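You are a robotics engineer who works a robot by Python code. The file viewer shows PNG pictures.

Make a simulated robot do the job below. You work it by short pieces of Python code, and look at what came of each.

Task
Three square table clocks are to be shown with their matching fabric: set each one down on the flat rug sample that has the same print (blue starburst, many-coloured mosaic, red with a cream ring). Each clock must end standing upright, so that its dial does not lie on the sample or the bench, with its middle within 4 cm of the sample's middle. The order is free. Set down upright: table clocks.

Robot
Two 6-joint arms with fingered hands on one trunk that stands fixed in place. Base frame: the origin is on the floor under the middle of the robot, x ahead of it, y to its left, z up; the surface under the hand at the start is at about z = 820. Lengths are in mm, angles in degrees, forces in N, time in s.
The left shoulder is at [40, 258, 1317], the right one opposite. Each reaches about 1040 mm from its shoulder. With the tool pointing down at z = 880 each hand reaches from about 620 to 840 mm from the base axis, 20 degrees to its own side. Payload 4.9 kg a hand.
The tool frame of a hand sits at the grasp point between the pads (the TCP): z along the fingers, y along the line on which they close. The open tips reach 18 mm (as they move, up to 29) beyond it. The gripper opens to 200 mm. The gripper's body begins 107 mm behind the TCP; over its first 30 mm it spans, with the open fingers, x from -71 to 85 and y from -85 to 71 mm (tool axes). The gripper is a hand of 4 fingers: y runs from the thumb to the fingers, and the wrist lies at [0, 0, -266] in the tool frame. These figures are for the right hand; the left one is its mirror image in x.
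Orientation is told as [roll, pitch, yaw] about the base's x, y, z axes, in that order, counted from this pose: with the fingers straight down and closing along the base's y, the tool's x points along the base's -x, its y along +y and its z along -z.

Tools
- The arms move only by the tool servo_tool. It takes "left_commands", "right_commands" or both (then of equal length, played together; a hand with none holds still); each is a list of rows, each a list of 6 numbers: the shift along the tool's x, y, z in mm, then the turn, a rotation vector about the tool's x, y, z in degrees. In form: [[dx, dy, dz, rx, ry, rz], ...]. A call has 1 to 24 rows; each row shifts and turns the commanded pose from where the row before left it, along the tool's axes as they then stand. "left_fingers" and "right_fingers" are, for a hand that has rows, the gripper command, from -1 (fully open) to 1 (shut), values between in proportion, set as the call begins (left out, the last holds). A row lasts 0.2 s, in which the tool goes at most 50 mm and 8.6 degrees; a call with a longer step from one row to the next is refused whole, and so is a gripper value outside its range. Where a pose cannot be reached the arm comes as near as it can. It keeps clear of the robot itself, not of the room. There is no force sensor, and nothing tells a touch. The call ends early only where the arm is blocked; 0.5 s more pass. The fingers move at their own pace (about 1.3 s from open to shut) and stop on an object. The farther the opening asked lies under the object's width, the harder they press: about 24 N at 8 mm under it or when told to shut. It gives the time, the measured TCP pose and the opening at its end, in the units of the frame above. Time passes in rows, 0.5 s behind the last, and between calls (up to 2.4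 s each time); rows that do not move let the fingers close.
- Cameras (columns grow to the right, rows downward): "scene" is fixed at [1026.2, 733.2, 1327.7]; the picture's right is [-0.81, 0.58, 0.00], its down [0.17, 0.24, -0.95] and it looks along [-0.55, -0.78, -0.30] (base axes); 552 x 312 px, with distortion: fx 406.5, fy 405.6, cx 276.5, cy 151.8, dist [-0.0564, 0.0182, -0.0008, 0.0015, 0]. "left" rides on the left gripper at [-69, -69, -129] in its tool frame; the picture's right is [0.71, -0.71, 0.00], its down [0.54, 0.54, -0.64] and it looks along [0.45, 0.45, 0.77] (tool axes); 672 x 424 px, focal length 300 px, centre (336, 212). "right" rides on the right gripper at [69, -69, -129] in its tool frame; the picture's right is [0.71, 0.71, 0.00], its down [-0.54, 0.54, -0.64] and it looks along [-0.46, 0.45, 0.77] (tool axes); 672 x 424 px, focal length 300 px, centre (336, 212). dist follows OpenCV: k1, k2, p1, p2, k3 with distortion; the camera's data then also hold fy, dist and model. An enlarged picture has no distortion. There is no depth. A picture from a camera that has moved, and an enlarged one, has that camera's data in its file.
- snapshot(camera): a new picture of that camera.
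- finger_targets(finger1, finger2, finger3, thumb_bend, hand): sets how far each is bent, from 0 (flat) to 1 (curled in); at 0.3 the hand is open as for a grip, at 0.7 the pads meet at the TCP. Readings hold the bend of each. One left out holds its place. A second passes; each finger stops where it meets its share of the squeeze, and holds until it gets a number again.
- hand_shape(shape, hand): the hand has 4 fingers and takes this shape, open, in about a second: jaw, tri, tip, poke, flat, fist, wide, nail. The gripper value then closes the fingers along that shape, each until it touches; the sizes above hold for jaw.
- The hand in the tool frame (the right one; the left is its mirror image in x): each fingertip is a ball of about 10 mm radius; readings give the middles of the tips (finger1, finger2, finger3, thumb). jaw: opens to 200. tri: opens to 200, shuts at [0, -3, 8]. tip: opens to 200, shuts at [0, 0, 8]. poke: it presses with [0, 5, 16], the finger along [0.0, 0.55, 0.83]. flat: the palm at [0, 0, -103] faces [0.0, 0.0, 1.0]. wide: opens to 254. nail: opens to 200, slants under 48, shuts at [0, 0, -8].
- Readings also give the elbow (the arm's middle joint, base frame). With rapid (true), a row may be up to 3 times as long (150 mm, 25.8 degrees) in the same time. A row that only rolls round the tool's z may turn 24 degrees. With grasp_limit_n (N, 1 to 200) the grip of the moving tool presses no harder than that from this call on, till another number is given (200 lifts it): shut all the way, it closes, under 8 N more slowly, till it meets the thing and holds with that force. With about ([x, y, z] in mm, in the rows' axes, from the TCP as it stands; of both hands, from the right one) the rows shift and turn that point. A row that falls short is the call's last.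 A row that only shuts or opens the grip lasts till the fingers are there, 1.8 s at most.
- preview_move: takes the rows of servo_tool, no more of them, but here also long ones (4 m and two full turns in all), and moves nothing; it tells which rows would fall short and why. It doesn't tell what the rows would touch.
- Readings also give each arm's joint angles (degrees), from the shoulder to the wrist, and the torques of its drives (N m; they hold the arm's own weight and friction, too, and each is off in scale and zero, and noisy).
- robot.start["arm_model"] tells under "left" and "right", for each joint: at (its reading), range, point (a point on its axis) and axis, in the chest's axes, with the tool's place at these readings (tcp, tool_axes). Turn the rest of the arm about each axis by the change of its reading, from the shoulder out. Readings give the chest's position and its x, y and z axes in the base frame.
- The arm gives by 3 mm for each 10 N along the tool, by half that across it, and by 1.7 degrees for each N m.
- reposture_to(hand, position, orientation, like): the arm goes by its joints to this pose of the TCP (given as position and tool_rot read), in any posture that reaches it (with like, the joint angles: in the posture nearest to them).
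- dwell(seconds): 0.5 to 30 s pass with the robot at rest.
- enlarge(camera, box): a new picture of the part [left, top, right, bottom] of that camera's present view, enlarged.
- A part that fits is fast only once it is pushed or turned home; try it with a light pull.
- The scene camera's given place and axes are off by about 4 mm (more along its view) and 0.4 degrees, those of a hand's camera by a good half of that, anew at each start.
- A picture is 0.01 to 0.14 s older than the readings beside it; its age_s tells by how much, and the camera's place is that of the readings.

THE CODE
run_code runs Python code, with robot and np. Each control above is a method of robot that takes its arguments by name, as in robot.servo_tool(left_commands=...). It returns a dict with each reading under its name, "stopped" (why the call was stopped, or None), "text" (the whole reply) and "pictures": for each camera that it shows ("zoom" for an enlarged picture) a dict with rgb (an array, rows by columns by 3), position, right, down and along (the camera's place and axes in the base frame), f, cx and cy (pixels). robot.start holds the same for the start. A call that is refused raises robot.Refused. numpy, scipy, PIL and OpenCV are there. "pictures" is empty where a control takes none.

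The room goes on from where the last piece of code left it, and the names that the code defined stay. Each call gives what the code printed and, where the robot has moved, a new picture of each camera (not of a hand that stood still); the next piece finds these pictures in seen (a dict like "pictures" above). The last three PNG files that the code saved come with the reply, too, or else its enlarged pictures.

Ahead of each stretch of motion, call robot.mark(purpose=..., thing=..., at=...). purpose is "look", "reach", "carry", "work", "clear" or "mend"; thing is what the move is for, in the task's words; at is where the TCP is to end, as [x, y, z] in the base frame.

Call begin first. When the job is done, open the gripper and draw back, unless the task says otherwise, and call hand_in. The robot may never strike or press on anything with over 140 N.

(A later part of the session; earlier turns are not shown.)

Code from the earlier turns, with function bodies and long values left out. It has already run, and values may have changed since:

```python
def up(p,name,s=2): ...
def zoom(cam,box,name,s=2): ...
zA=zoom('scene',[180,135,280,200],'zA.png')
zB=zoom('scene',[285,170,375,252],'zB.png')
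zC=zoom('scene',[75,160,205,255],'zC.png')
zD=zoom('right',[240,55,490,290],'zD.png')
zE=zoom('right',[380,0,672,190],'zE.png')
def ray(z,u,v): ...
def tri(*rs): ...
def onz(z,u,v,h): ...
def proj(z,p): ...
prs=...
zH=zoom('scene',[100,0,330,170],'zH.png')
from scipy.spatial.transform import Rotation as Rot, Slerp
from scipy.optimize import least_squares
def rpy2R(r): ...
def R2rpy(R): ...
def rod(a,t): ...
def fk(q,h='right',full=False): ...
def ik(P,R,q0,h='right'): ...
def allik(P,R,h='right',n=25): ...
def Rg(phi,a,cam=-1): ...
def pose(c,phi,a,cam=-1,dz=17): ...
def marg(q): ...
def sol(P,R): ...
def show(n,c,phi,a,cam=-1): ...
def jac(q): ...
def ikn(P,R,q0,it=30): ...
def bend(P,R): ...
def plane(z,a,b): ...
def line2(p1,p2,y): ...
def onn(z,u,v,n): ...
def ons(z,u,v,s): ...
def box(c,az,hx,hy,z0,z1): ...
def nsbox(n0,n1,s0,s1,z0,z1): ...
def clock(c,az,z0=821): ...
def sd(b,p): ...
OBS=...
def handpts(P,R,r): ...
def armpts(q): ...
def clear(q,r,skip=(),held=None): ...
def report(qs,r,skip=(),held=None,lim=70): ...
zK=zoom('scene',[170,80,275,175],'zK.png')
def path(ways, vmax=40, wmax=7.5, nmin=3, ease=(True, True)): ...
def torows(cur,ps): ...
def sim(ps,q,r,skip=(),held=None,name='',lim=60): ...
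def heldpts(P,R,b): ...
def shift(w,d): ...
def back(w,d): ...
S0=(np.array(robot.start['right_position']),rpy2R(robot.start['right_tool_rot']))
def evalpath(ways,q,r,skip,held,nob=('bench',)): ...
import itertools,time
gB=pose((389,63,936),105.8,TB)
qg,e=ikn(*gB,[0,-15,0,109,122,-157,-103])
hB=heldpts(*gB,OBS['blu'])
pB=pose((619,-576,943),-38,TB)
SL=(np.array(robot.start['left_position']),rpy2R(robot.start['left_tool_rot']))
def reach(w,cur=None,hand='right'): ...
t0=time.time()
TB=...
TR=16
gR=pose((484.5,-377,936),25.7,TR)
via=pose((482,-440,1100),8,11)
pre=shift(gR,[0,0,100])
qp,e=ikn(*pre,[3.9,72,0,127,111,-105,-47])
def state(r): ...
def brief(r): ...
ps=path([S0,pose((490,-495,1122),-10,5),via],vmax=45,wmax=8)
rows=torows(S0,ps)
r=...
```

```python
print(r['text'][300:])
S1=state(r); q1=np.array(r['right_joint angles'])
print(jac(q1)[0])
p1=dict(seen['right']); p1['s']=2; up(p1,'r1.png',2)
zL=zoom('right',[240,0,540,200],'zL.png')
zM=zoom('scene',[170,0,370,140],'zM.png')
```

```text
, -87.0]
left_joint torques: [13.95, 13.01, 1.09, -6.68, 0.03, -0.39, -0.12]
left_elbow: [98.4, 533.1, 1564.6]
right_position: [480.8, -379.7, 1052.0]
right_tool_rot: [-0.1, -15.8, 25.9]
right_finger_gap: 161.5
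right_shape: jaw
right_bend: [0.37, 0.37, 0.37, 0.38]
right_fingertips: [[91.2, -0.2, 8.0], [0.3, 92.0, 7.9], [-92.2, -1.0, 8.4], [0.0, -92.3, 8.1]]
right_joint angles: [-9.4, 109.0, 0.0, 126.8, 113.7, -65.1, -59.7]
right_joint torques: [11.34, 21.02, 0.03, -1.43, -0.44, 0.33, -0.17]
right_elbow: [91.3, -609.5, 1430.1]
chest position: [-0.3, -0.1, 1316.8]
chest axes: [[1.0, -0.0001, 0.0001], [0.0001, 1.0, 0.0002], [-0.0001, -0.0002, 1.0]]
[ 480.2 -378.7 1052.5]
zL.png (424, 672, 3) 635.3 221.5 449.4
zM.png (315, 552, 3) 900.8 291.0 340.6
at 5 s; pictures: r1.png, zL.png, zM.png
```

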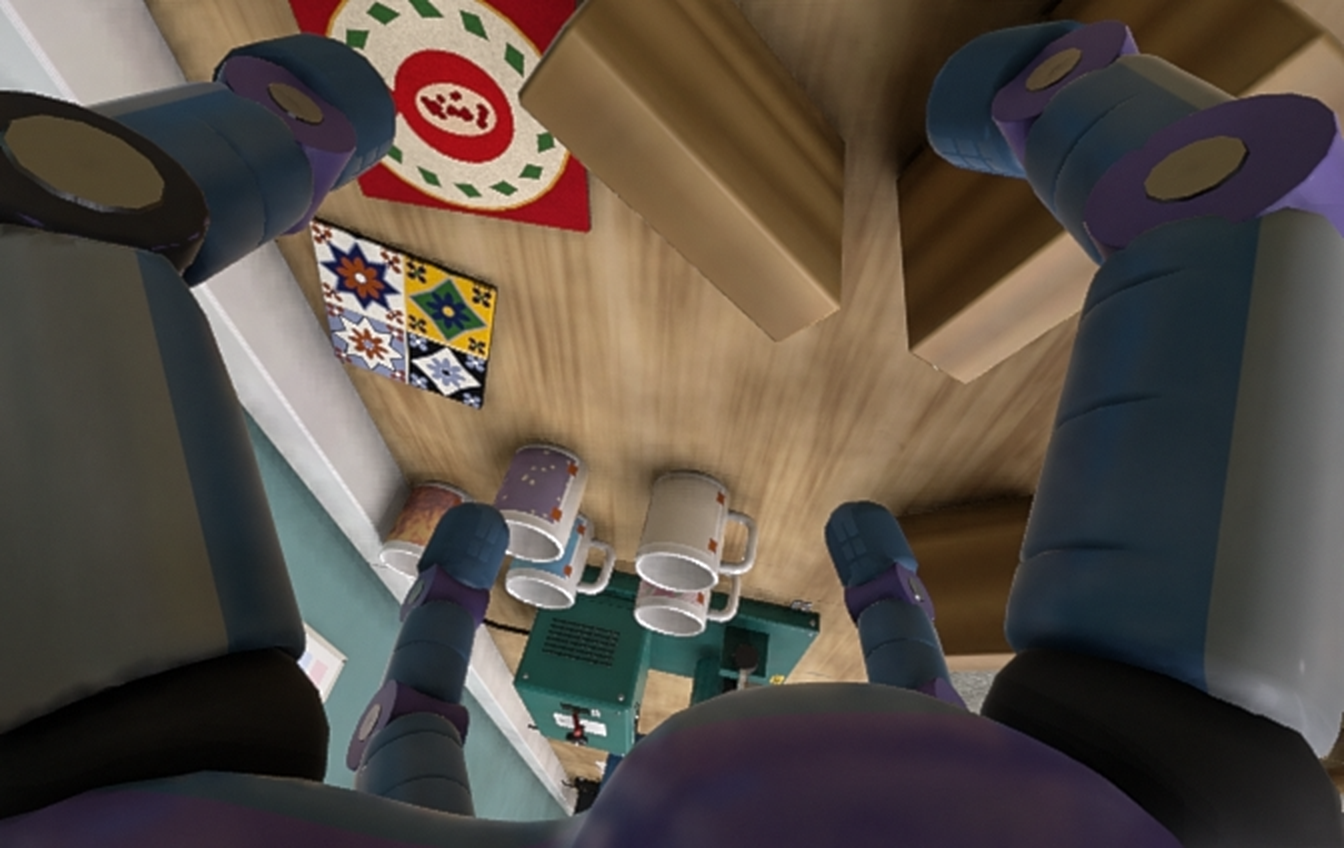

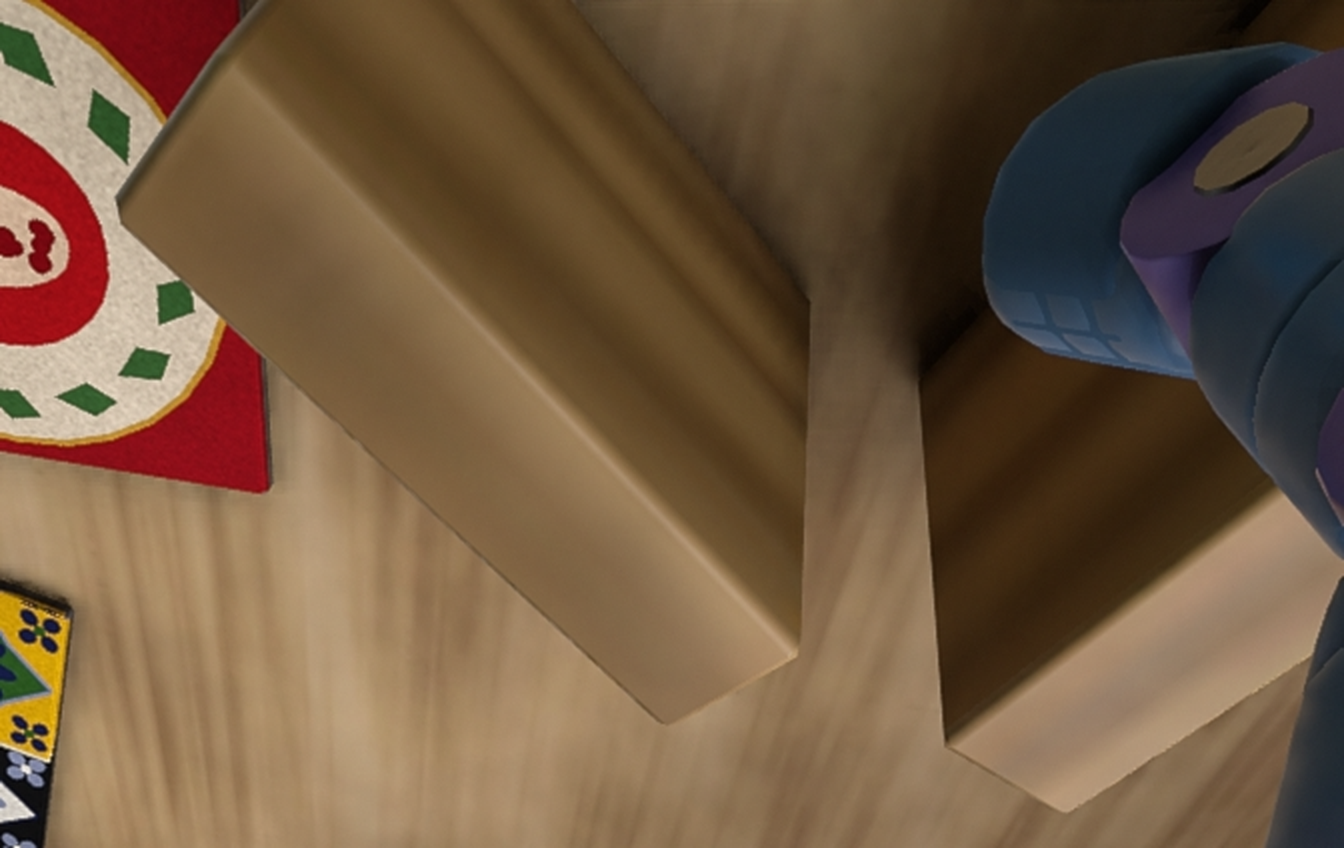

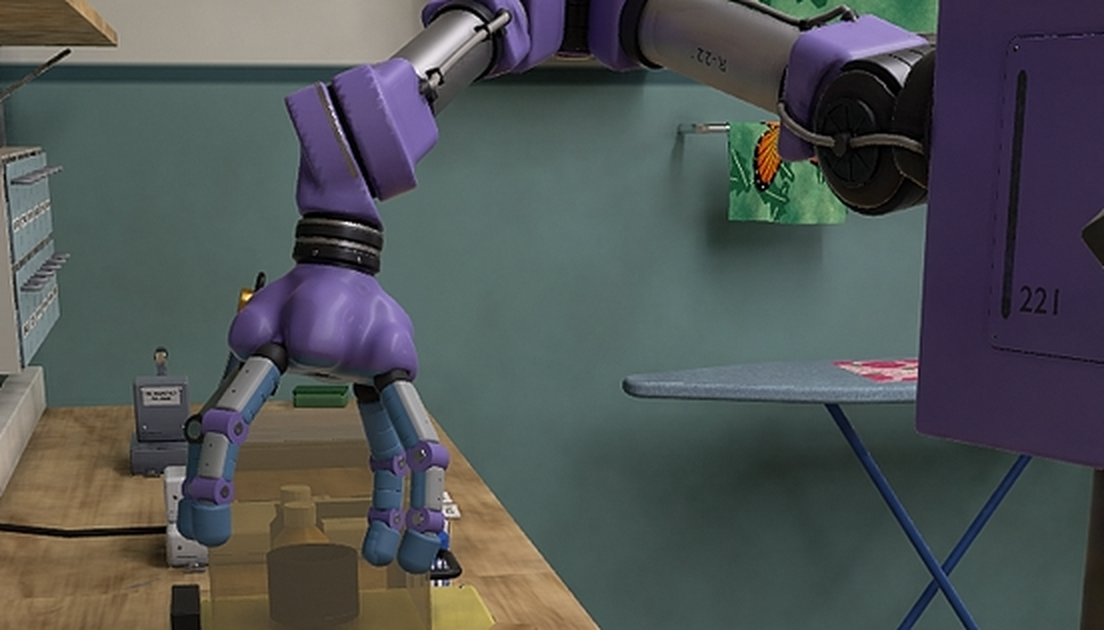

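```python
red_px=[(120,212),(237,62),(797,655),(668,724)]
sc_px=[(185,103),(240,82),(585,137),(527,167)]
for a,b in zip(red_px,sc_px): print(tri(ray(zL,*a),ray(zA,*b)), onz(zL,*a,960))
print('w/ first view',tri(ray(zL,120,212),ray(zE,275,670)),tri(ray(zL,237,62),ray(zE,274,556)))
print('bottom',tri(ray(zL,808,297),ray(zA,598,540)),tri(ray(zL,808,297),ray(zE,612,279)),onz(zL,808,297,821))
for a,b in [((947,744),(696,150)),((1066,812),(797,156)),((920,372),(703,548))]: print('mos',tri(ray(zL,*a),ray(zA,*b)),onz(zL,*a,960),onz(zL,*a,821))
print('mos edge',onz(zL,1277,485,960),onz(zL,1310,660,960),onz(p1,1312,35,960),onz(p1,1262,0,960))
for t in r['right_fingertips']: print(proj(p1,S1[0]+S1[1]@np.array(t)))
print('samples',[tri(ray(p1,*a),ray(zD,*b)) for a,b in [((589,231),(1008,402)),((361,277),(829,689)),((448,310),(941,637)),((446,371),(996,713)),((368,345),(889,760))]])
zN=zoom('right',[400,230,530,360],'zN.png')
zO=zoom('right',[500,0,672,110],'zO.png')
```

```text
(array([ 530.6, -434. ,  962.2]), [2.9, 2.9]) [ 534.9 -434.5  960. ]
(array([ 503.8, -447.3,  961.3]), [1.9, 1.9]) [ 506.2 -447.8  960. ]
(array([ 442.4, -324.5,  960.2]), [3.5, 3.5]) [ 445.4 -326.3  960. ]
(array([ 470.7, -310.7,  959.2]), [3.1, 3.1]) [ 473.2 -313.1  960. ]
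w/ first view (array([ 529.9, -436.8,  967.4]), [0.5, 0.5]) (array([ 503.8, -448.8,  963.3]), [0.9, 0.9])
bottom (array([ 442.3, -326.3,  819.9]), [4.1, 4.1]) (array([ 442. , -338.9,  843.2]), [2.0, 2.0]) [ 445.8 -328.9  821. ]
mos (array([ 417.8, -295.3,  958.5]), [3.0, 3.0]) [ 420.4 -298.8  960. ] [ 422.3 -166.6  821. ]
mos (array([ 395.7, -271. ,  958. ]), [3.7, 3.7]) [ 399.1 -276.2  960. ] [ 386.1 -128.1  821. ]
mos (array([ 417.5, -299.3,  820. ]), [3.8, 3.8]) [ 419.5 -378.2  960. ] [ 420.8 -301.8  821. ]
mos edge [ 369.3 -346.5  960. ] [ 360.7 -309.3  960. ] [ 321.2 -391.5  960. ] [ 333.8 -403.1  960. ]
[969.9 131. ]
[854.3 529.4]
[481.  526.5]
[358.8 126.4]
samples [(array([ 598.1, -325.6,  849.2]), [0.8, 0.8]), (array([ 803.4, -323.4,  838.3]), [0.1, 0.1]), (array([ 741.4, -286.5,  847.4]), [0.3, 0.3]), (array([ 790.3, -226.5,  846.1]), [0.5, 0.5]), (array([ 849.6, -264.4,  842. ]), [0.5, 0.5])]
zN.png (424, 672, 3) 977.4 -84.7 -58.7
zO.png (424, 672, 3) 1155.1 -623.1 817.2
at 5 s; pictures: zN.png, zO.png
```

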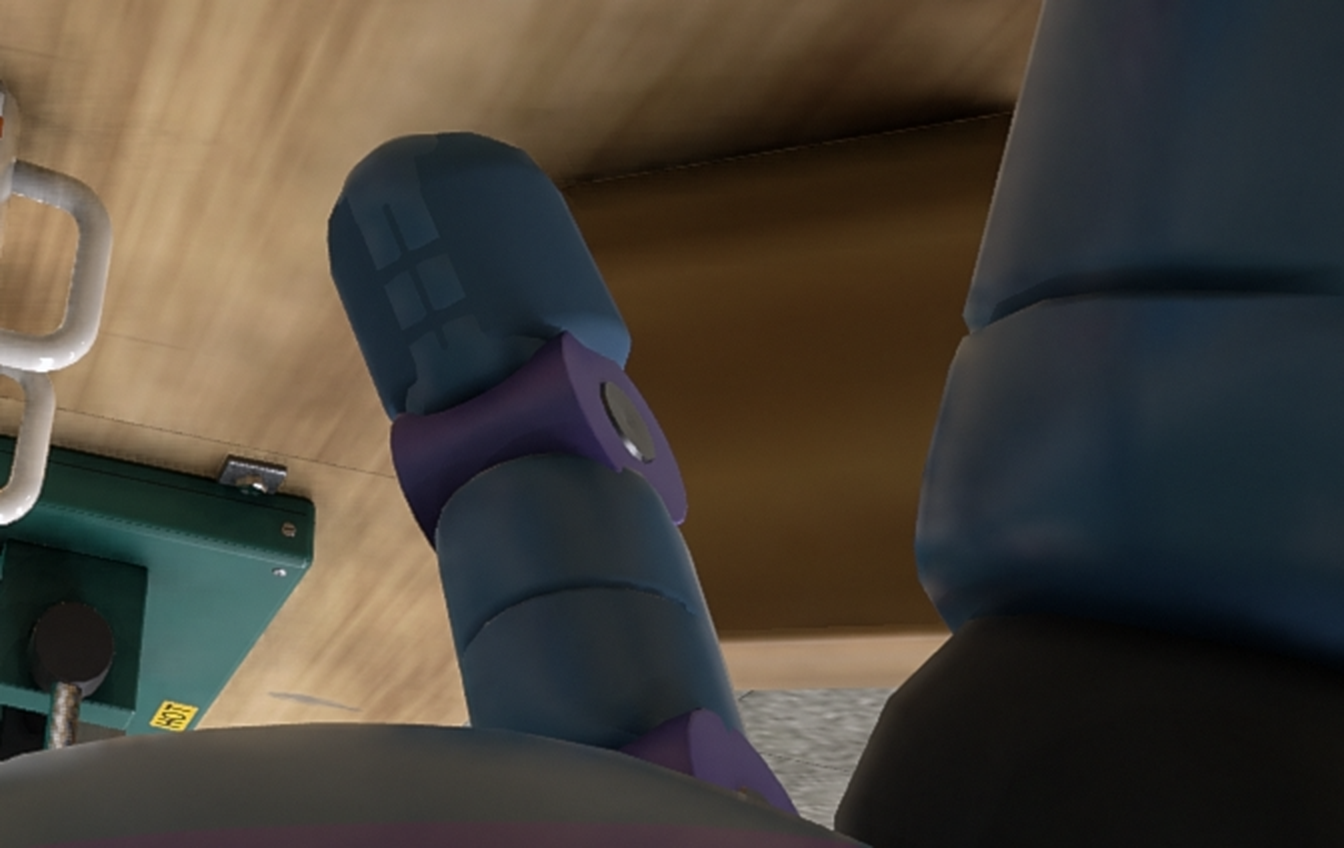

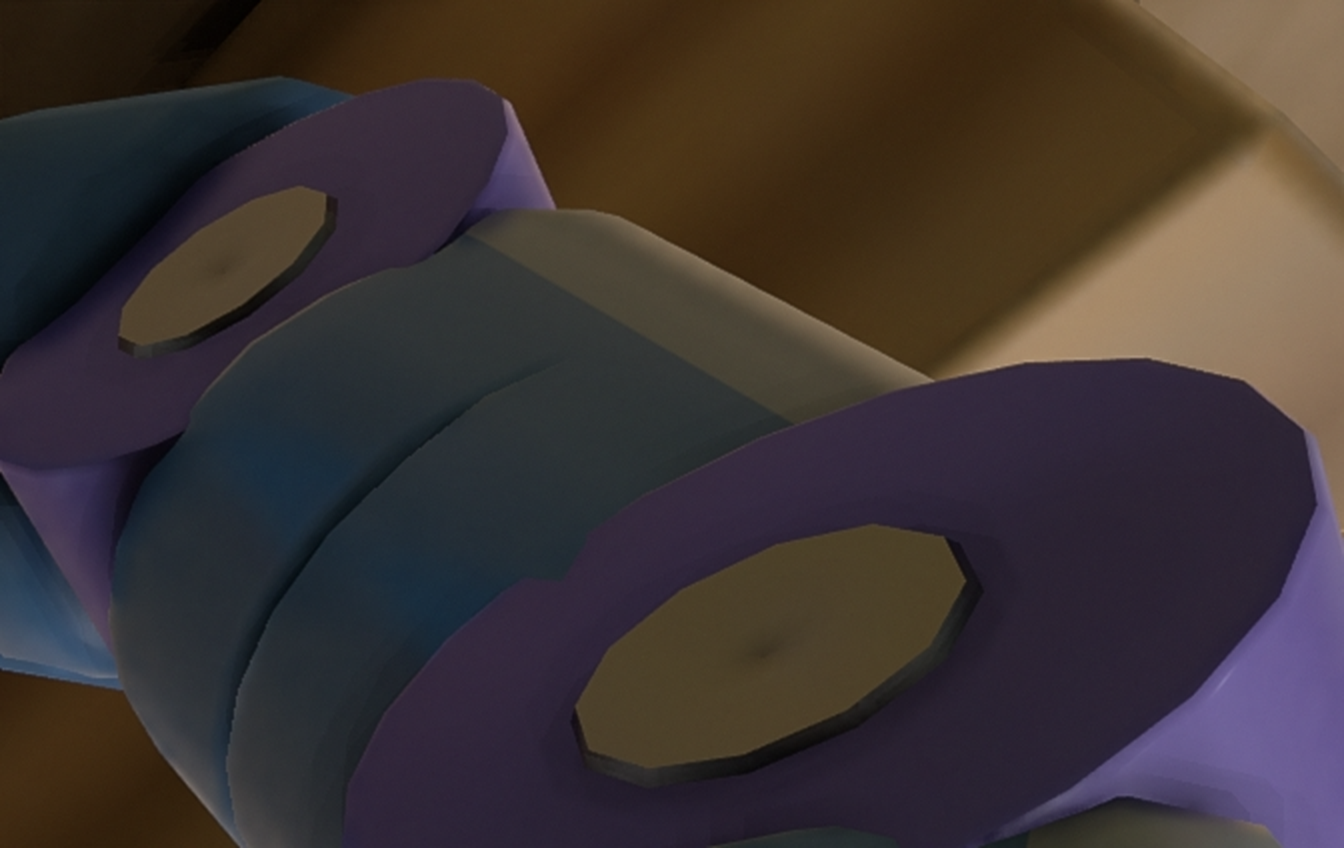

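```python
zP=zoom('scene',[175,85,265,135],'zP.png')
zQ=zoom('scene',[390,110,552,190],'zQ.png')
SL=(np.array(r['left_position']),rpy2R(r['left_tool_rot']))
for t in r['right_fingertips']: print('R',proj(zP,S1[0]+S1[1]@np.array(t)))
for t in r['left_fingertips']: print('L',proj(zQ,SL[0]+SL[1]@np.array(t)))
for t in robot.start['right_fingertips']: print('R0',proj(zH,S0[0]+S0[1]@np.array(t)),proj(zK,S0[0]+S0[1]@np.array(t)))
zR=zoom('right',[140,90,310,215],'zR.png')
```

```text
zP.png (315, 552, 3) 2477.0 622.1 413.4
zQ.png (315, 552, 3) 1340.8 -375.7 162.6
R [650.4 481.1]
R [749.5 497.2]
R [205.8 427.9]
R [161.5 417.1]
L [163.9 421.3]
L [953.9 461.8]
L [698.2 253. ]
L [ 74.7 229.9]
R0 [557.3 316.4] [504.7  31.2]
R0 [420.7 334.9] [257.3  64.7]
R0 [317.6 319. ] [70.7 35.8]
R0 [453.6 302.1] [317.    5.2]
zR.png (424, 672, 3) 1016.5 712.5 413.8
at 5 s; pictures: zP.png, zQ.png, zR.png
```

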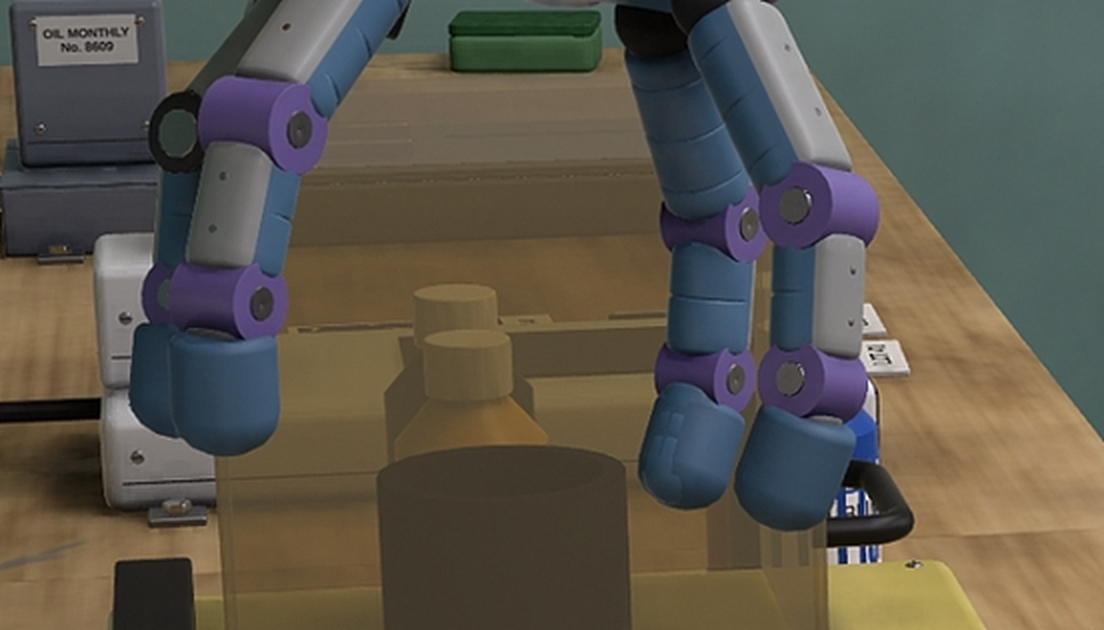

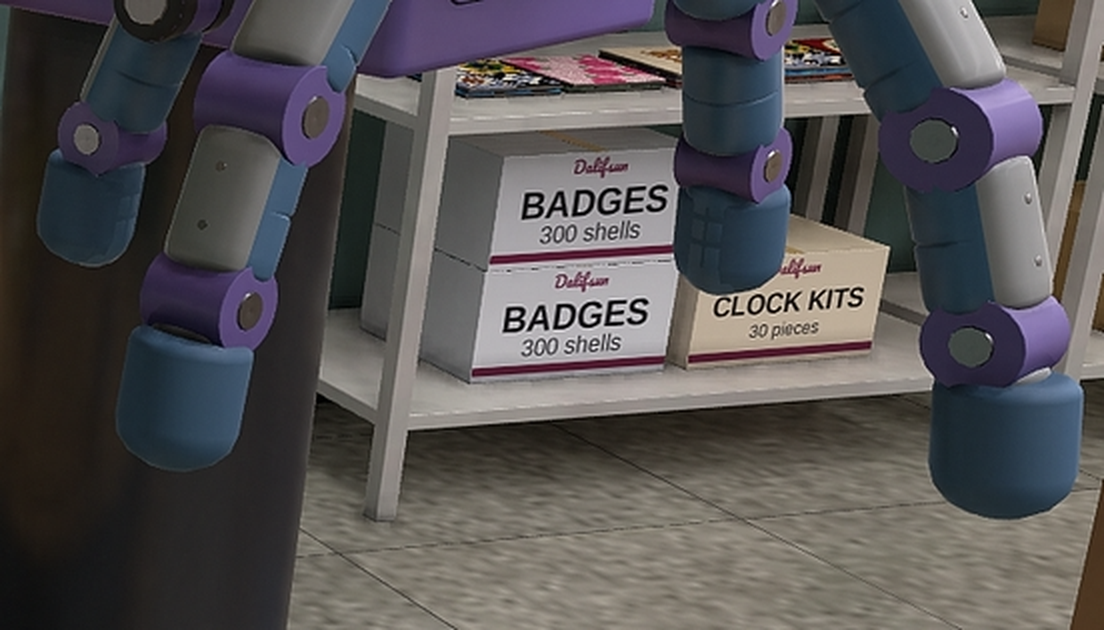

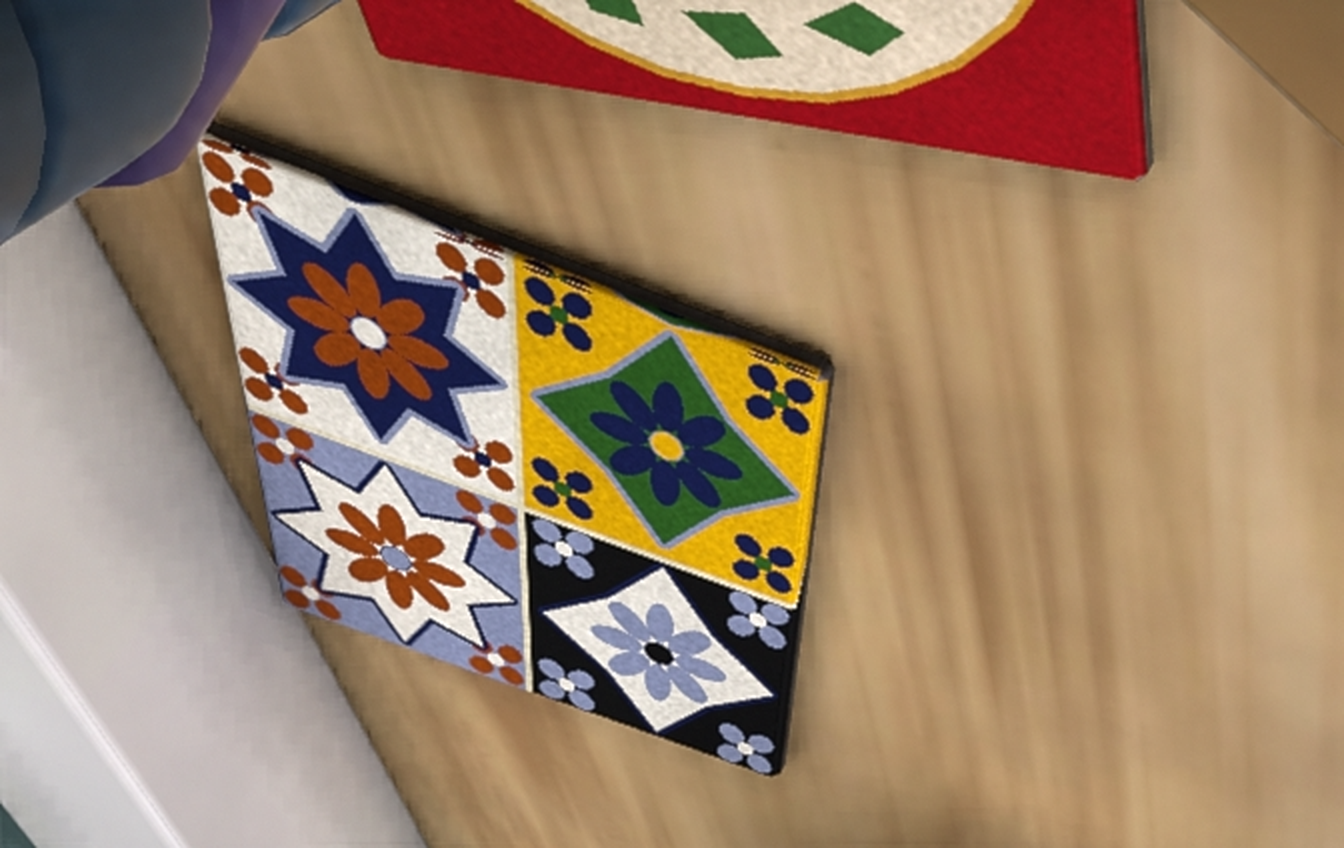

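```python
def corr(z,off):
    # off: shift (3) and rotation (3, deg) in the camera's own axes
    C=np.c_[z['right'],z['down'],z['along']]; C2=C@Rot.from_rotvec(np.radians(off[3:6])).as_matrix()
    o=dict(z); o['position']=np.array(z['position'])+C@off[:3]; o['right'],o['down'],o['along']=C2.T; return o
def corner(c,W,T,zb,fx,sy,top):
    a=np.radians(c[2]); n=np.array([np.cos(a),np.sin(a),0]); l=np.array([-np.sin(a),np.cos(a),0])
    return np.array([c[0],c[1],zb])+n*fx*T/2+l*sy*W/2+np.array([0,0,W*top])
# (clock, front +1/back -1, left +1/right -1 (seen along the dial's normal), top, picture, cam, px)
CO=[(0,1,-1,1,zA,'s',(184,101)),(0,-1,-1,1,zA,'s',(239,80)),(0,-1,1,1,zA,'s',(586,136)),(0,1,1,1,zA,'s',(527,165)),(0,1,-1,0,zA,'s',(209,495)),(0,1,1,0,zA,'s',(541,571)),(0,-1,1,0,zA,'s',(599,541)),
(0,1,-1,1,zL,'h',(116,210)),(0,-1,-1,1,zL,'h',(236,60)),(0,-1,1,1,zL,'h',(799,656)),(0,1,1,1,zL,'h',(667,726)),(0,-1,1,0,zL,'h',(809,297)),
(0,1,-1,1,zE,'h',(274,672)),(0,-1,-1,1,zE,'h',(273,556)),(0,-1,-1,0,zE,'h',(170,378)),
(1,-1,-1,1,zA,'s',(695,149)),(1,1,-1,1,zA,'s',(798,156)),(1,1,1,1,zA,'s',(905,37)),(1,-1,1,1,zA,'s',(815,31)),(1,-1,-1,0,zA,'s',(702,549)),(1,1,-1,0,zA,'s',(803,556)),(1,1,1,0,zA,'s',(905,420)),
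(1,-1,-1,1,zL,'h',(945,745)),(1,1,-1,1,zL,'h',(1066,814)),(1,-1,-1,0,zL,'h',(919,372)),(1,-1,1,1,zO,'h',(1272,118)),
(2,1,-1,1,zB,'s',(480,183)),(2,1,1,1,zB,'s',(704,56)),(2,-1,1,1,zB,'s',(622,32)),(2,1,-1,0,zB,'s',(469,591)),(2,1,1,0,zB,'s',(686,428))]
LO=[(2,-1,0,zN,'h',(570,186)),(2,-1,0,zN,'h',(1010,113)),(2,-1,1,zN,'h',(730,639)),(2,-1,1,zN,'h',(940,633)),(2,1,1,zN,'h',(760,690)),(2,1,1,zN,'h',(885,688))]
SP=[[(zC,'s',a),(zD,'h',b)] for k in ('blue','red') for a,b in prs[k]]
SP[7].append((zR,'h',(1143,181))); SP[8].append((zR,'h',(380,56)))
SP+=[[(zC,'s',(404,390)),(zD,'h',(829,689)),(zR,'h',(369,332))],[(zC,'s',(488,493)),(zD,'h',(996,713)),(zR,'h',(658,653))],[(zC,'s',(308,487)),(zD,'h',(889,760)),(zR,'h',(395,557))],[(zC,'s',(569,397)),(zD,'h',(941,637)),(zR,'h',(666,446))]]
def tipmean(S,tips): return S[0]+S[1]@np.mean(tips,0)
KP=[(zP,'s',(468,442),tipmean(S1,r['right_fingertips'])),(zK,'s',(300.5,24.3),tipmean(S0,robot.start['right_fingertips'])),(zQ,'s',(499,348),None)]
Ltips=[SL[0]+SL[1]@np.array(t) for t in r['left_fingertips']]
def rerr(z,px,p):
    o,d=ray(z,*px); v=p-o; e=v-(v@d)*d; return np.array([e@z['right'],e@z['down']])
def resid(x):
    off={'s':x[0:6],'h':x[6:12]}; W,T,zb,zs=x[12:16]; C=x[16:25].reshape(3,3); S=x[25:].reshape(-1,2); out=[]
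    out+=list(off['s']/[4,4,6,.4,.4,.4])+list(off['h']/[2.3,2.3,3,.23,.23,.23])+[(zb-820)/5]
    for k,fx,sy,top,z,c,px in CO: out+=list(rerr(corr(z,off[c]),px,corner(C[k],W,T,zb,fx,sy,top))/1.0)
    for k,fx,top,z,c,px in LO:
        o,d=ray(corr(z,off[c]),*px); a=corner(C[k],W,T,zb,fx,1,top); b=corner(C[k],W,T,zb,fx,-1,top); n=np.cross(d,a-b); out.append((a-o)@n/np.linalg.norm(n)/1.2)
    for s,l in zip(S,SP):
        for z,c,px in l: out+=list(rerr(corr(z,off[c]),px,np.r_[s,zs])/1.0)
    for z,c,px,p in KP:
        zz=corr(z,off[c])
        if p is None: out+=list((np.mean([proj(zz,t) for t in Ltips],0)-px)/4/1.5)
        else: out+=list(rerr(zz,px,p)/1.2)
    return np.array(out)
x0=np.r_[np.zeros(12),139,31,821,828,486,-379,26,355,-328,132,389,63,106,np.array([tri(*[ray(z,*px) for z,c,px in l[:2]])[0][:2] for l in SP]).ravel()]
fit=least_squares(resid,x0,loss='soft_l1'); X=fit.x
np.set_printoptions(precision=2)
cov=np.sqrt(np.diag(np.linalg.inv(fit.jac.T@fit.jac)))
print('off',X[:12]); print('W,T,zb,zs',X[12:16],cov[12:16]); print(X[16:25].reshape(3,3),cov[16:25]); print('rms',np.sqrt(np.mean(resid(X)**2)),np.abs(resid(X)).max())
S=X[25:].reshape(-1,2); print('blue',S[:4].mean(0),S[4],'red',S[5:9].mean(0),'mos',S[9:].mean(0))
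```

```text
off [-1.16  0.38  4.41 -0.07 -0.22 -0.23  0.68  1.65  3.8   0.16  0.12  0.31]
W,T,zb,zs [137.72  32.61 821.06 826.64] [0.52 0.53 1.02 1.12]
[[ 490.27 -377.13   26.4 ]
 [ 358.6  -329.3   131.7 ]
 [ 390.49   57.83  106.23]] [0.65 0.82 0.4  0.78 1.05 0.38 1.9  1.74 0.53]
rms 0.738856284405383 3.7740315823084174
blue [ 623.31 -573.76] [ 623.21 -574.46] red [ 655.22 -404.57] mos [ 811.52 -262.51]
at 5 s; pictures: none, as the robot has not moved
```

```python
np.set_printoptions(precision=1)
def pose(c,phi,a,cam=-1,dz=5):
    R=Rg(phi,a,cam); return np.array(c,float)-dz*R[:,2],R
def clock(c,az,z0=821): return box(c,az,16.5,69,z0,z0+138)
def handpts(P,R,r):
    L=[];N=[]
    for nm,u in (('f1',(1,0)),('f2',(0,1)),('f3',(-1,0)),('th',(0,-1))):
        rr=r[nm] if isinstance(r,dict) else r
        k=92+(rr-92)*.33
        for ra,z,rad in [(52,-105,14),((52+k)/2,-80,13),(k,-52,13),((k+rr)/2,-32,12),(rr,-12,11.5),(rr,0,11),(rr,8,11)]:
            L.append([u[0]*ra,u[1]*ra,z,rad]);N.append(nm)
    for a in np.arange(0,360,45): L.append([45*np.cos(np.radians(a)),45*np.sin(np.radians(a)),-132,30]);N.append('body')
    L+=[[69,-69,-135,27],[0,0,-190,35],[0,0,-255,60]];N+=['cam','flange','wrist']
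    L=np.array(L,float); return P+L[:,:3]@R.T,L[:,3],N
def armpts(q):
    _,_,_,ps,ax=jac(q); S,E,W=ps[1],ps[2],ps[4]; A=ps[3]
    pts=[S+(E-S)*t for t in np.linspace(0,1,8)]+[E+(A-E)*t for t in (.33,.66,1)]+[A+(W-A)*t for t in np.linspace(.15,1,7)]
    return np.array(pts),np.array([55,45,40,40,40,45,58,64,60,55,48,35,35,35,40,60,62,62.]),['upper']*7+['elbow']*4+['fore']*7
cR,cM,cB=(490.3,-377.1),(358.6,-329.3),(390.5,57.8); aR,aM,aB=26.4,131.7,106.2
sR,sM,sB=(655,-404.5),(811.5,-262.5),(623,-574)
OBS['red']=clock(cR,aR);OBS['mos']=clock(cM,aM);OBS['blu']=clock(cB,aB)
for k in ('cover','mach'): OBS[k]['c']=OBS[k]['c']+[4,1,-1]
for tl,h in ((11,55),(12,60),(10,70),(13,55)):
    w=pose((*cR,935+h),aR,tl); qd,e=ikn(*w,[8,54,0,124,111,-131,-37]); qu,e2=ikn(*w,q1); print(tl,h,qd,qu)
    qs=[q1+(qd-q1)*t for t in np.linspace(0,1,11)]; report(qs,92); print([jac(q)[0].round().tolist() for q in qs[::2]])
```

```text
11 55 [   9.7   47.9    0.   121.8  110.3 -139.   -36.5] [-26.9 132.1   0.  121.8 120.3 -40.3 -71.1]
  clear {'cover': (30, 'elbow', 10), 'red': (25, 'f2', 10), 'mos': (29, 'f2', 9)}
  qmin [  -9.4   47.9    0.   121.8  110.3 -139.   -59.7] qmax [  9.7 109.    0.  126.8 113.7 -65.1 -36.5] margin [ 56.6  38.   17.2  50.3  25.  112.3] maxstep [1.9 6.1 0.  0.5 0.3 7.4 2.3]
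[[480.0, -379.0, 1052.0], [471.0, -393.0, 1042.0], [467.0, -400.0, 1029.0], [467.0, -400.0, 1016.0], [475.0, -392.0, 1004.0], [489.0, -378.0, 995.0]]
12 60 [   9.1   50.4    0.   122.5  109.4 -134.8  -38.4] [-25.3 129.7   0.  122.5 118.5 -41.8 -69.8]
  clear {'cover': (32, 'elbow', 10), 'red': (29, 'f2', 10), 'mos': (33, 'f2', 9)}
  qmin [  -9.4   50.4    0.   122.5  109.4 -134.8  -59.7] qmax [  9.1 109.    0.  126.8 113.7 -65.1 -38.4] margin [ 56.6  38.   17.2  50.3  29.2 112.3] maxstep [1.8 5.9 0.  0.4 0.4 7.  2.1]
[[480.0, -379.0, 1052.0], [472.0, -392.0, 1043.0], [468.0, -398.0, 1032.0], [469.0, -398.0, 1019.0], [476.0, -391.0, 1008.0], [489.0, -378.0, 1000.0]]
10 70 [  12.5   46.6    0.   121.6  116.7 -147.3  -30. ] [-25.1 133.4   0.  121.6 124.6 -42.5 -72.7]
  clear {'cover': (29, 'elbow', 10), 'red': (38, 'th', 9), 'mos': (39, 'f2', 9)}
  qmin [  -9.4   46.6    0.   121.6  113.7 -147.3  -59.7] qmax [ 12.5 109.    0.  126.8 116.7 -65.1 -30. ] margin [ 56.6  38.   17.2  47.3  16.7 112.3] maxstep [2.2 6.2 0.  0.5 0.3 8.2 3. ]
[[480.0, -379.0, 1052.0], [468.0, -393.0, 1044.0], [460.0, -400.0, 1034.0], [460.0, -400.0, 1023.0], [470.0, -392.0, 1014.0], [490.0, -377.0, 1010.0]]
13 55 [   7.3   52.3    0.   122.9  106.6 -129.1  -41.6] [-25.4 127.7   0.  122.9 115.4 -41.7 -68.3]
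  clear {'cover': (35, 'elbow', 10), 'red': (25, 'f2', 10), 'mos': (29, 'f2', 10)}
  qmin [  -9.4   52.3    0.   122.9  106.6 -129.1  -59.7] qmax [  7.3 109.    0.  126.8 113.7 -65.1 -41.6] margin [ 56.6  38.   17.2  50.3  34.9 112.3] maxstep [1.7 5.7 0.  0.4 0.7 6.4 1.8]
[[480.0, -379.0, 1052.0], [474.0, -391.0, 1042.0], [471.0, -397.0, 1030.0], [473.0, -397.0, 1017.0], [479.0, -390.0, 1005.0], [489.0, -378.0, 995.0]]
at 5 s; pictures: none, as the robot has not moved
```

```python
w=pose((*cR,935+63),aR,12); qd,e=ikn(*w,[8,54,0,124,111,-131,-37]); print(qd)
r=robot.reposture_to(hand='right',position=[float(v) for v in w[0]],orientation=[float(v) for v in R2rpy(w[1])],like=[round(float(v),1) for v in qd]); brief(r); print(r['right_elbow'])
zS=zoom('scene',[160,30,370,200],'zS.png')
```

```text
[   9.4   50.5    0.   122.5  110.1 -135.3  -37.9]
t 8.5 stopped None pos [487.6, -376.2, 1002.2] rot [0.2, -11.9, 26.6] gap 161.5 
 q [-25.0, 129.8, 0.0, 122.4, 119.6, -42.3, -70.4] 
 tips [[91.2, -0.2, 8.0], [0.3, 92.0, 7.9], [-92.2, -1.0, 8.4], [0.0, -92.3, 8.1]] [0.37, 0.37, 0.37, 0.38] 
 tq [14.67, 14.49, -0.33, -5.66, -0.31, 0.49, -0.22]
[171.9, -544.8, 1516.3]
zS.png (315, 552, 3) 743.8 297.6 225.4
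at 9 s; pictures: scene, right, zS.png
```

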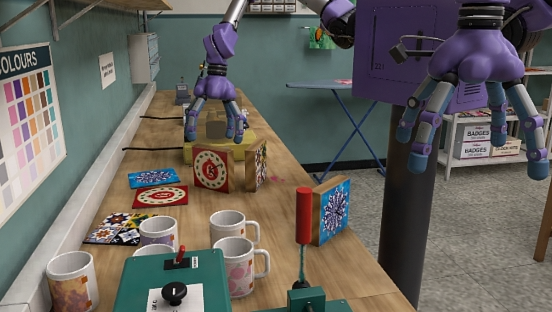

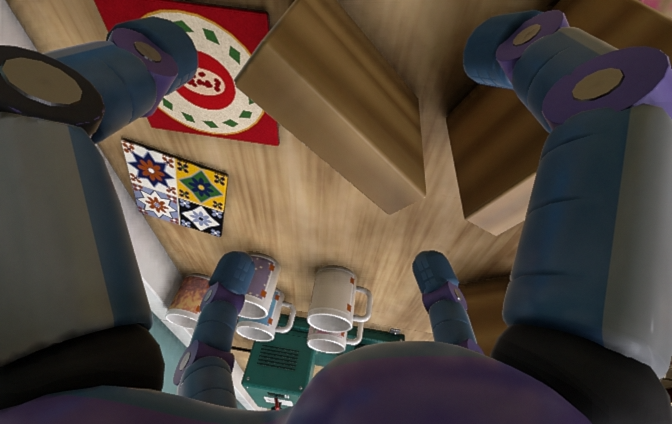

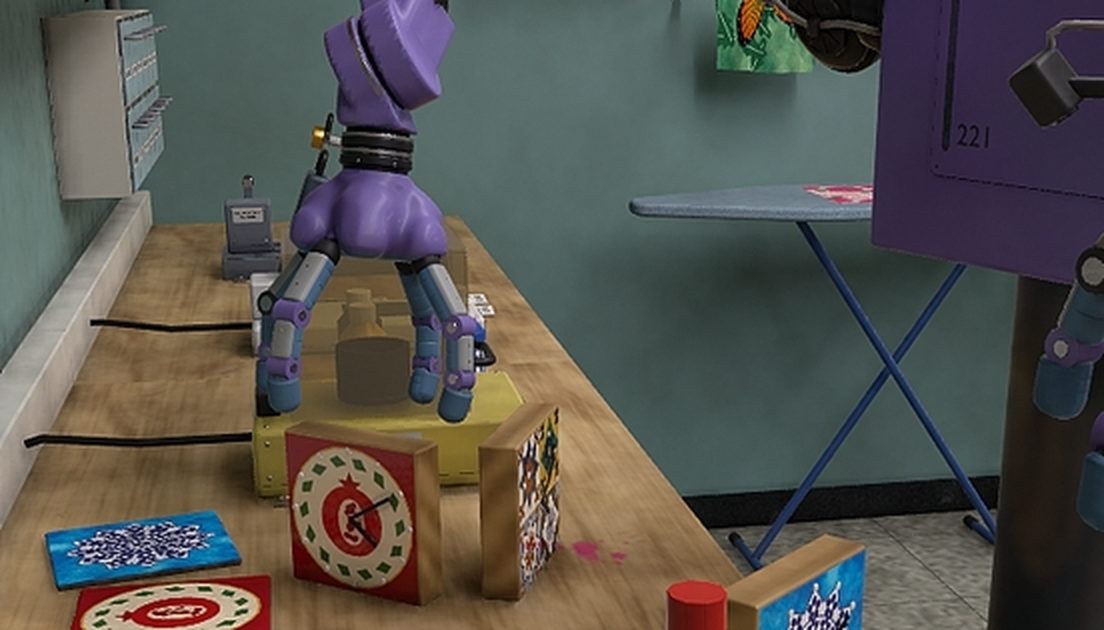

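```python
S2=state(r); q2=np.array(r['right_joint angles'])
for nm,w in [('redS',pose((*sR,941),66,14)),('redS26',pose((*sR,941),26,14)),('redS-24',pose((*sR,941),-24,14)),('mosS',pose((806,-260,941),50,22)),('near',pose((*cR,1000),-20,22)),('near2',pose((520,-350,990),0,16)),('grasp',pose((*cR,935),aR,14))]:
    print(nm,reach(w,S2)[1][:260]); print('    ',[q.round().tolist() for q in allik(*w,n=40)])
import inspect
print(inspect.signature(robot.reposture_to), robot.reposture_to.__doc__)
```

```text
redS right hand would fall short: row 1 (row 1: joint 2, 4 at its end (1 is at the shoulder); short by 80.0 mm and 18.0 degrees; another posture of the arm reaches the last pose)
     [[35.0, 26.0, 0.0, 80.0, 93.0, -143.0, -99.0], [35.0, 26.0, 0.0, 80.0, 161.0, 143.0, -31.0]]
redS26 right hand would fall short: row 1 (row 1: joint 2 at its end (1 is at the shoulder); short by 80.0 mm and 1.0 degrees; another posture of the arm reaches the last pose)
     [[29.0, 25.0, 0.0, 89.0, 162.0, 135.0, 16.0], [29.0, 25.0, 0.0, 89.0, 82.0, -135.0, -64.0]]
redS-24 right hand would fall short: row 1 (row 1: joint 2 at its end (1 is at the shoulder); short by 106.0 mm and 30.0 degrees; another posture of the arm reaches the last pose)
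     [[29.0, 18.0, 0.0, 93.0, 139.0, 140.0, 59.0], [29.0, 18.0, 0.0, 93.0, 66.0, -140.0, -14.0]]
mosS right hand would fall short: row 1 (row 1: joint 2 at its end (1 is at the shoulder); short by 279.0 mm and 20.0 degrees; another posture of the arm reaches the last pose)
     [[52.0, 7.0, 0.0, 54.0, 60.0, -113.0, -104.0]]
near every row is in reach
     [[5.0, 41.0, 0.0, 133.0, 90.0, -142.0, 10.0], [5.0, 41.0, 0.0, 133.0, 159.0, 142.0, 78.0], [-26.0, 139.0, 0.0, 133.0, 83.0, -40.0, 16.0]]
near2 right hand would fall short: row 1 (row 1: joint 2 at its end (1 is at the shoulder); short by 4.0 mm and 2.0 degrees; another posture of the arm reaches the last pose)
     [[13.0, 31.0, 0.0, 124.0, 100.0, -155.0, -6.0], [13.0, 31.0, 0.0, 124.0, 149.0, 155.0, 43.0]]
grasp every row is in reach
     [[1.0, 50.0, 0.0, 121.0, 95.0, -119.0, -51.0], [-35.0, 130.0, 0.0, 121.0, -90.0, 31.0, 99.0], [-35.0, 130.0, 0.0, 121.0, 106.0, -31.0, -66.0]]
(**given) None
at 9 s; pictures: scene
```

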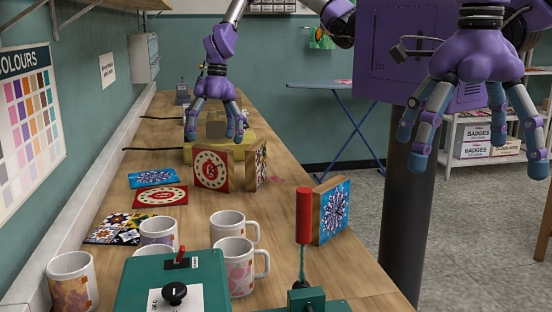

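```python
for tl,h in ((12,63),(16,63),(18,55),(20,50)):
    w=pose((*cR,935+h),aR,tl); qd,e=ikn(*w,[8,54,0,124,111,-131,-37]); print(tl,h,qd,e)
    qs=[q2+(qd-q2)*t for t in np.linspace(0,1,21)]; report(qs,92); print([jac(q)[0].round().tolist() for q in qs[::4]])
print('--- during carry')
for TR in (18,20,22):
    gR=pose((*cR,935),aR,TR); qg,e=ikn(*gR,q2); hR=heldpts(*gR,OBS['red']); print(TR,'grasp',qg,e)
    for lift in ([10,0,40],[20,-10,50],[30,-25,50]):
        ql,e=ikn(*shift(gR,lift),qg); 
        for tg in [pose((640,-400,990),50,TR),pose((600,-370,990),26,TR)]:
            qd,e2=ikn(*tg,[29,25,0,89,82,-135,-64]); print('  lift',lift,ql,round(e),'->',qd)
            qs=[ql+(qd-ql)*t for t in np.linspace(0,1,21)]
            best={}
            for i,q in enumerate(qs):
                for k,v in clear(q,79,('red',),hR).items():
                    if k not in best or v[0]<best[k][0]: best[k]=(*v,i)
            print('     ',{k:v for k,v in best.items() if v[0]<60})
```

```text
12 63 [   9.4   50.5    0.   122.5  110.1 -135.3  -37.9] 0.009315348060165402
  clear {'cover': (33, 'elbow', 20), 'red': (28, 'f2', 17), 'mos': (28, 'f2', 16)}
  qmin [ -25.    50.5    0.   122.4  110.1 -135.3  -70.4] qmax [  9.4 129.8   0.  122.5 119.6 -42.3 -37.9] margin [ 41.   17.2  21.5  44.4  28.7 101.6] maxstep [1.7 4.  0.  0.  0.5 4.6 1.6]
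[[489.0, -377.0, 1002.0], [467.0, -401.0, 1007.0], [453.0, -412.0, 1005.0], [450.0, -411.0, 1000.0], [463.0, -399.0, 997.0], [489.0, -378.0, 1003.0]]
16 63 [   3.9   61.     0.   124.6  103.9 -114.3  -47.2] 0.0001816212318143342
  clear {'cover': (61, 'elbow', 20), 'red': (29, 'f2', 16), 'mos': (29, 'f2', 16)}
  qmin [ -25.    61.     0.   122.4  103.9 -114.3  -70.4] qmax [  3.9 129.8   0.  124.6 119.6 -42.3 -47.2] margin [ 41.   17.2  19.4  44.4  49.7 101.6] maxstep [1.4 3.4 0.  0.1 0.8 3.6 1.2]
[[489.0, -377.0, 1002.0], [473.0, -395.0, 1006.0], [464.0, -403.0, 1005.0], [463.0, -402.0, 1002.0], [472.0, -394.0, 1000.0], [489.0, -378.0, 1003.0]]
18 55 [  -0.5   67.2    0.   125.4  100.4 -102.1  -51.7] 0.030757705594529304
  clear {'red': (24, 'f2', 15), 'mos': (24, 'f2', 16)}
  qmin [ -25.    67.2    0.   122.4  100.4 -102.1  -70.4] qmax [ -0.5 129.8   0.  125.4 119.6 -42.3 -51.7] margin [ 41.   17.2  18.6  44.4  61.9 101.6] maxstep [1.2 3.1 0.  0.1 1.  3.  0.9]
[[489.0, -377.0, 1002.0], [476.0, -391.0, 1004.0], [469.0, -398.0, 1002.0], [468.0, -398.0, 998.0], [475.0, -391.0, 994.0], [489.0, -378.0, 995.0]]
20 50 [ -5.8  76.1   0.  126.1  97.9 -87.6 -55.5] 0.0007794033944982072
  clear {'red': (21, 'f2', 17), 'mos': (22, 'f2', 15)}
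  qmin [-25.   76.1   0.  122.4  97.9 -87.6 -70.4] qmax [ -5.8 129.8   0.  126.1 119.6 -42.3 -55.5] margin [ 41.   17.2  17.9  44.4  76.4 101.6] maxstep [1.  2.7 0.  0.2 1.1 2.3 0.7]
[[489.0, -377.0, 1002.0], [479.0, -387.0, 1002.0], [474.0, -392.0, 999.0], [473.0, -392.0, 995.0], [479.0, -387.0, 991.0], [489.0, -378.0, 990.0]]
--- during carry
18 grasp [-32.3 121.5   0.  123.1  96.2 -33.9 -60.9] 0.023686468617264814
  lift [10, 0, 40] [-26.1 121.    0.  123.3 105.1 -39.5 -65. ] 0 -> [  31.3   31.     0.    90.8  100.5 -141.1  -78.4]
      {'bench': (40, 'held', 0), 'cover': (-10, 'elbow', 17), 'mos': (37, 'f2', 0)}
  lift [10, 0, 40] [-26.1 121.    0.  123.3 105.1 -39.5 -65. ] 0 -> [  22.2   31.     0.   106.9   95.1 -139.9  -49.1]
      {'bench': (40, 'held', 0), 'cover': (8, 'elbow', 16), 'mos': (37, 'f2', 0)}
  lift [20, -10, 50] [-25.1 121.2   0.  121.3 109.4 -40.5 -68.9] 0 -> [  31.3   31.     0.    90.8  100.5 -141.1  -78.4]
      {'bench': (50, 'held', 0), 'cover': (-10, 'elbow', 17), 'mos': (52, 'f2', 0)}
  lift [20, -10, 50] [-25.1 121.2   0.  121.3 109.4 -40.5 -68.9] 0 -> [  22.2   31.     0.   106.9   95.1 -139.9  -49.1]
      {'bench': (43, 'held', 16), 'cover': (8, 'elbow', 16), 'mos': (52, 'f2', 0)}
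  lift [30, -25, 50] [-25.7 120.9   0.  118.6 112.5 -40.7 -73.1] 0 -> [  31.3   31.     0.    90.8  100.5 -141.1  -78.4]
      {'bench': (47, 'held', 17), 'cover': (-11, 'elbow', 17)}
  lift [30, -25, 50] [-25.7 120.9   0.  118.6 112.5 -40.7 -73.1] 0 -> [  22.2   31.     0.   106.9   95.1 -139.9  -49.1]
      {'bench': (39, 'held', 15), 'cover': (6, 'elbow', 16)}
20 grasp [-30.7 115.9   0.  123.9  92.3 -36.6 -59.6] 0.04532688696768554
  lift [10, 0, 40] [-24.1 114.9   0.  124.2 100.8 -42.8 -63.1] 0 -> [  30.1   32.5    0.    91.4  100.4 -136.9  -80.9]
      {'bench': (40, 'held', 0), 'cover': (-10, 'elbow', 17), 'mos': (37, 'f2', 0)}
  lift [10, 0, 40] [-24.1 114.9   0.  124.2 100.8 -42.8 -63.1] 0 -> [  20.6   33.     0.   108.1   93.4 -134.2  -52. ]
      {'bench': (40, 'held', 0), 'cover': (9, 'elbow', 16), 'mos': (37, 'f2', 0)}
  lift [20, -10, 50] [-23.2 115.5   0.  122.2 105.  -43.4 -66.8] 0 -> [  30.1   32.5    0.    91.4  100.4 -136.9  -80.9]
      {'bench': (50, 'held', 0), 'cover': (-10, 'elbow', 17), 'mos': (52, 'f2', 0)}
  lift [20, -10, 50] [-23.2 115.5   0.  122.2 105.  -43.4 -66.8] 0 -> [  20.6   33.     0.   108.1   93.4 -134.2  -52. ]
      {'bench': (46, 'held', 16), 'cover': (9, 'elbow', 16), 'mos': (52, 'f2', 0)}
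  lift [30, -25, 50] [-23.7 115.7   0.  119.5 108.1 -43.1 -71. ] 0 -> [  30.1   32.5    0.    91.4  100.4 -136.9  -80.9]
      {'bench': (50, 'held', 0), 'cover': (-11, 'elbow', 17)}
  lift [30, -25, 50] [-23.7 115.7   0.  119.5 108.1 -43.1 -71. ] 0 -> [  20.6   33.     0.   108.1   93.4 -134.2  -52. ]
      {'bench': (42, 'held', 15), 'cover': (8, 'elbow', 16)}
22 grasp [-28.5 109.    0.  124.7  89.1 -40.9 -59.1] 0.00021444356568955822
  lift [10, 0, 40] [-21.3 106.9   0.  125.   97.  -48.5 -61.6] 0 -> [  28.9   34.1    0.    91.9  100.4 -132.7  -83.3]
      {'bench': (40, 'held', 0), 'cover': (-10, 'elbow', 17), 'mos': (37, 'f2', 0)}
  lift [10, 0, 40] [-21.3 106.9   0.  125.   97.  -48.5 -61.6] 0 -> [  18.9   35.     0.   109.2   92.  -128.6  -54.7]
      {'bench': (40, 'held', 0), 'cover': (10, 'elbow', 16), 'mos': (37, 'f2', 0)}
  lift [20, -10, 50] [-20.5 108.2   0.  123.1 100.9 -48.3 -65. ] 0 -> [  28.9   34.1    0.    91.9  100.4 -132.7  -83.3]
      {'bench': (50, 'held', 0), 'cover': (-10, 'elbow', 17), 'mos': (52, 'f2', 0)}
  lift [20, -10, 50] [-20.5 108.2   0.  123.1 100.9 -48.3 -65. ] 0 -> [  18.9   35.     0.   109.2   92.  -128.6  -54.7]
      {'bench': (49, 'held', 15), 'cover': (10, 'elbow', 16), 'mos': (52, 'f2', 0)}
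  lift [30, -25, 50] [-21.2 109.1   0.  120.4 103.8 -47.  -69.1] 0 -> [  28.9   34.1    0.    91.9  100.4 -132.7  -83.3]
      {'bench': (50, 'held', 0), 'cover': (-11, 'elbow', 17)}
  lift [30, -25, 50] [-21.2 109.1   0.  120.4 103.8 -47.  -69.1] 0 -> [  18.9   35.     0.   109.2   92.  -128.6  -54.7]
      {'bench': (45, 'held', 14), 'cover': (9, 'elbow', 16)}
at 9 s; pictures: none, as the robot has not moved
```

```python
TR=16
w=pose((*cR,935+60),aR,TR)
try:
    r=robot.reposture_to(hand='right',position=[float(v) for v in w[0]],orientation=[float(v) for v in R2rpy(w[1])],like=[40.,-23.,122.,122.,-20.,-100.,-45.]); brief(r); print(r['right_elbow'])
except robot.Refused as e: print('refused',e)
```

```text
t 13.0 stopped None pos [490.7, -376.4, 998.1] rot [-0.1, -15.9, 26.6] gap 161.5 
 q [-22.0, 119.8, 0.0, 124.5, 109.6, -46.2, -65.0] 
 tips [[91.2, -0.2, 8.0], [0.3, 92.0, 7.9], [-92.2, -1.0, 8.4], [0.0, -92.3, 8.1]] [0.37, 0.37, 0.37, 0.38] 
 tq [14.05, 17.41, -0.65, -3.84, -0.26, 0.36, -0.27]
[140.9, -581.0, 1479.1]
at 13 s; pictures: scene, right
```

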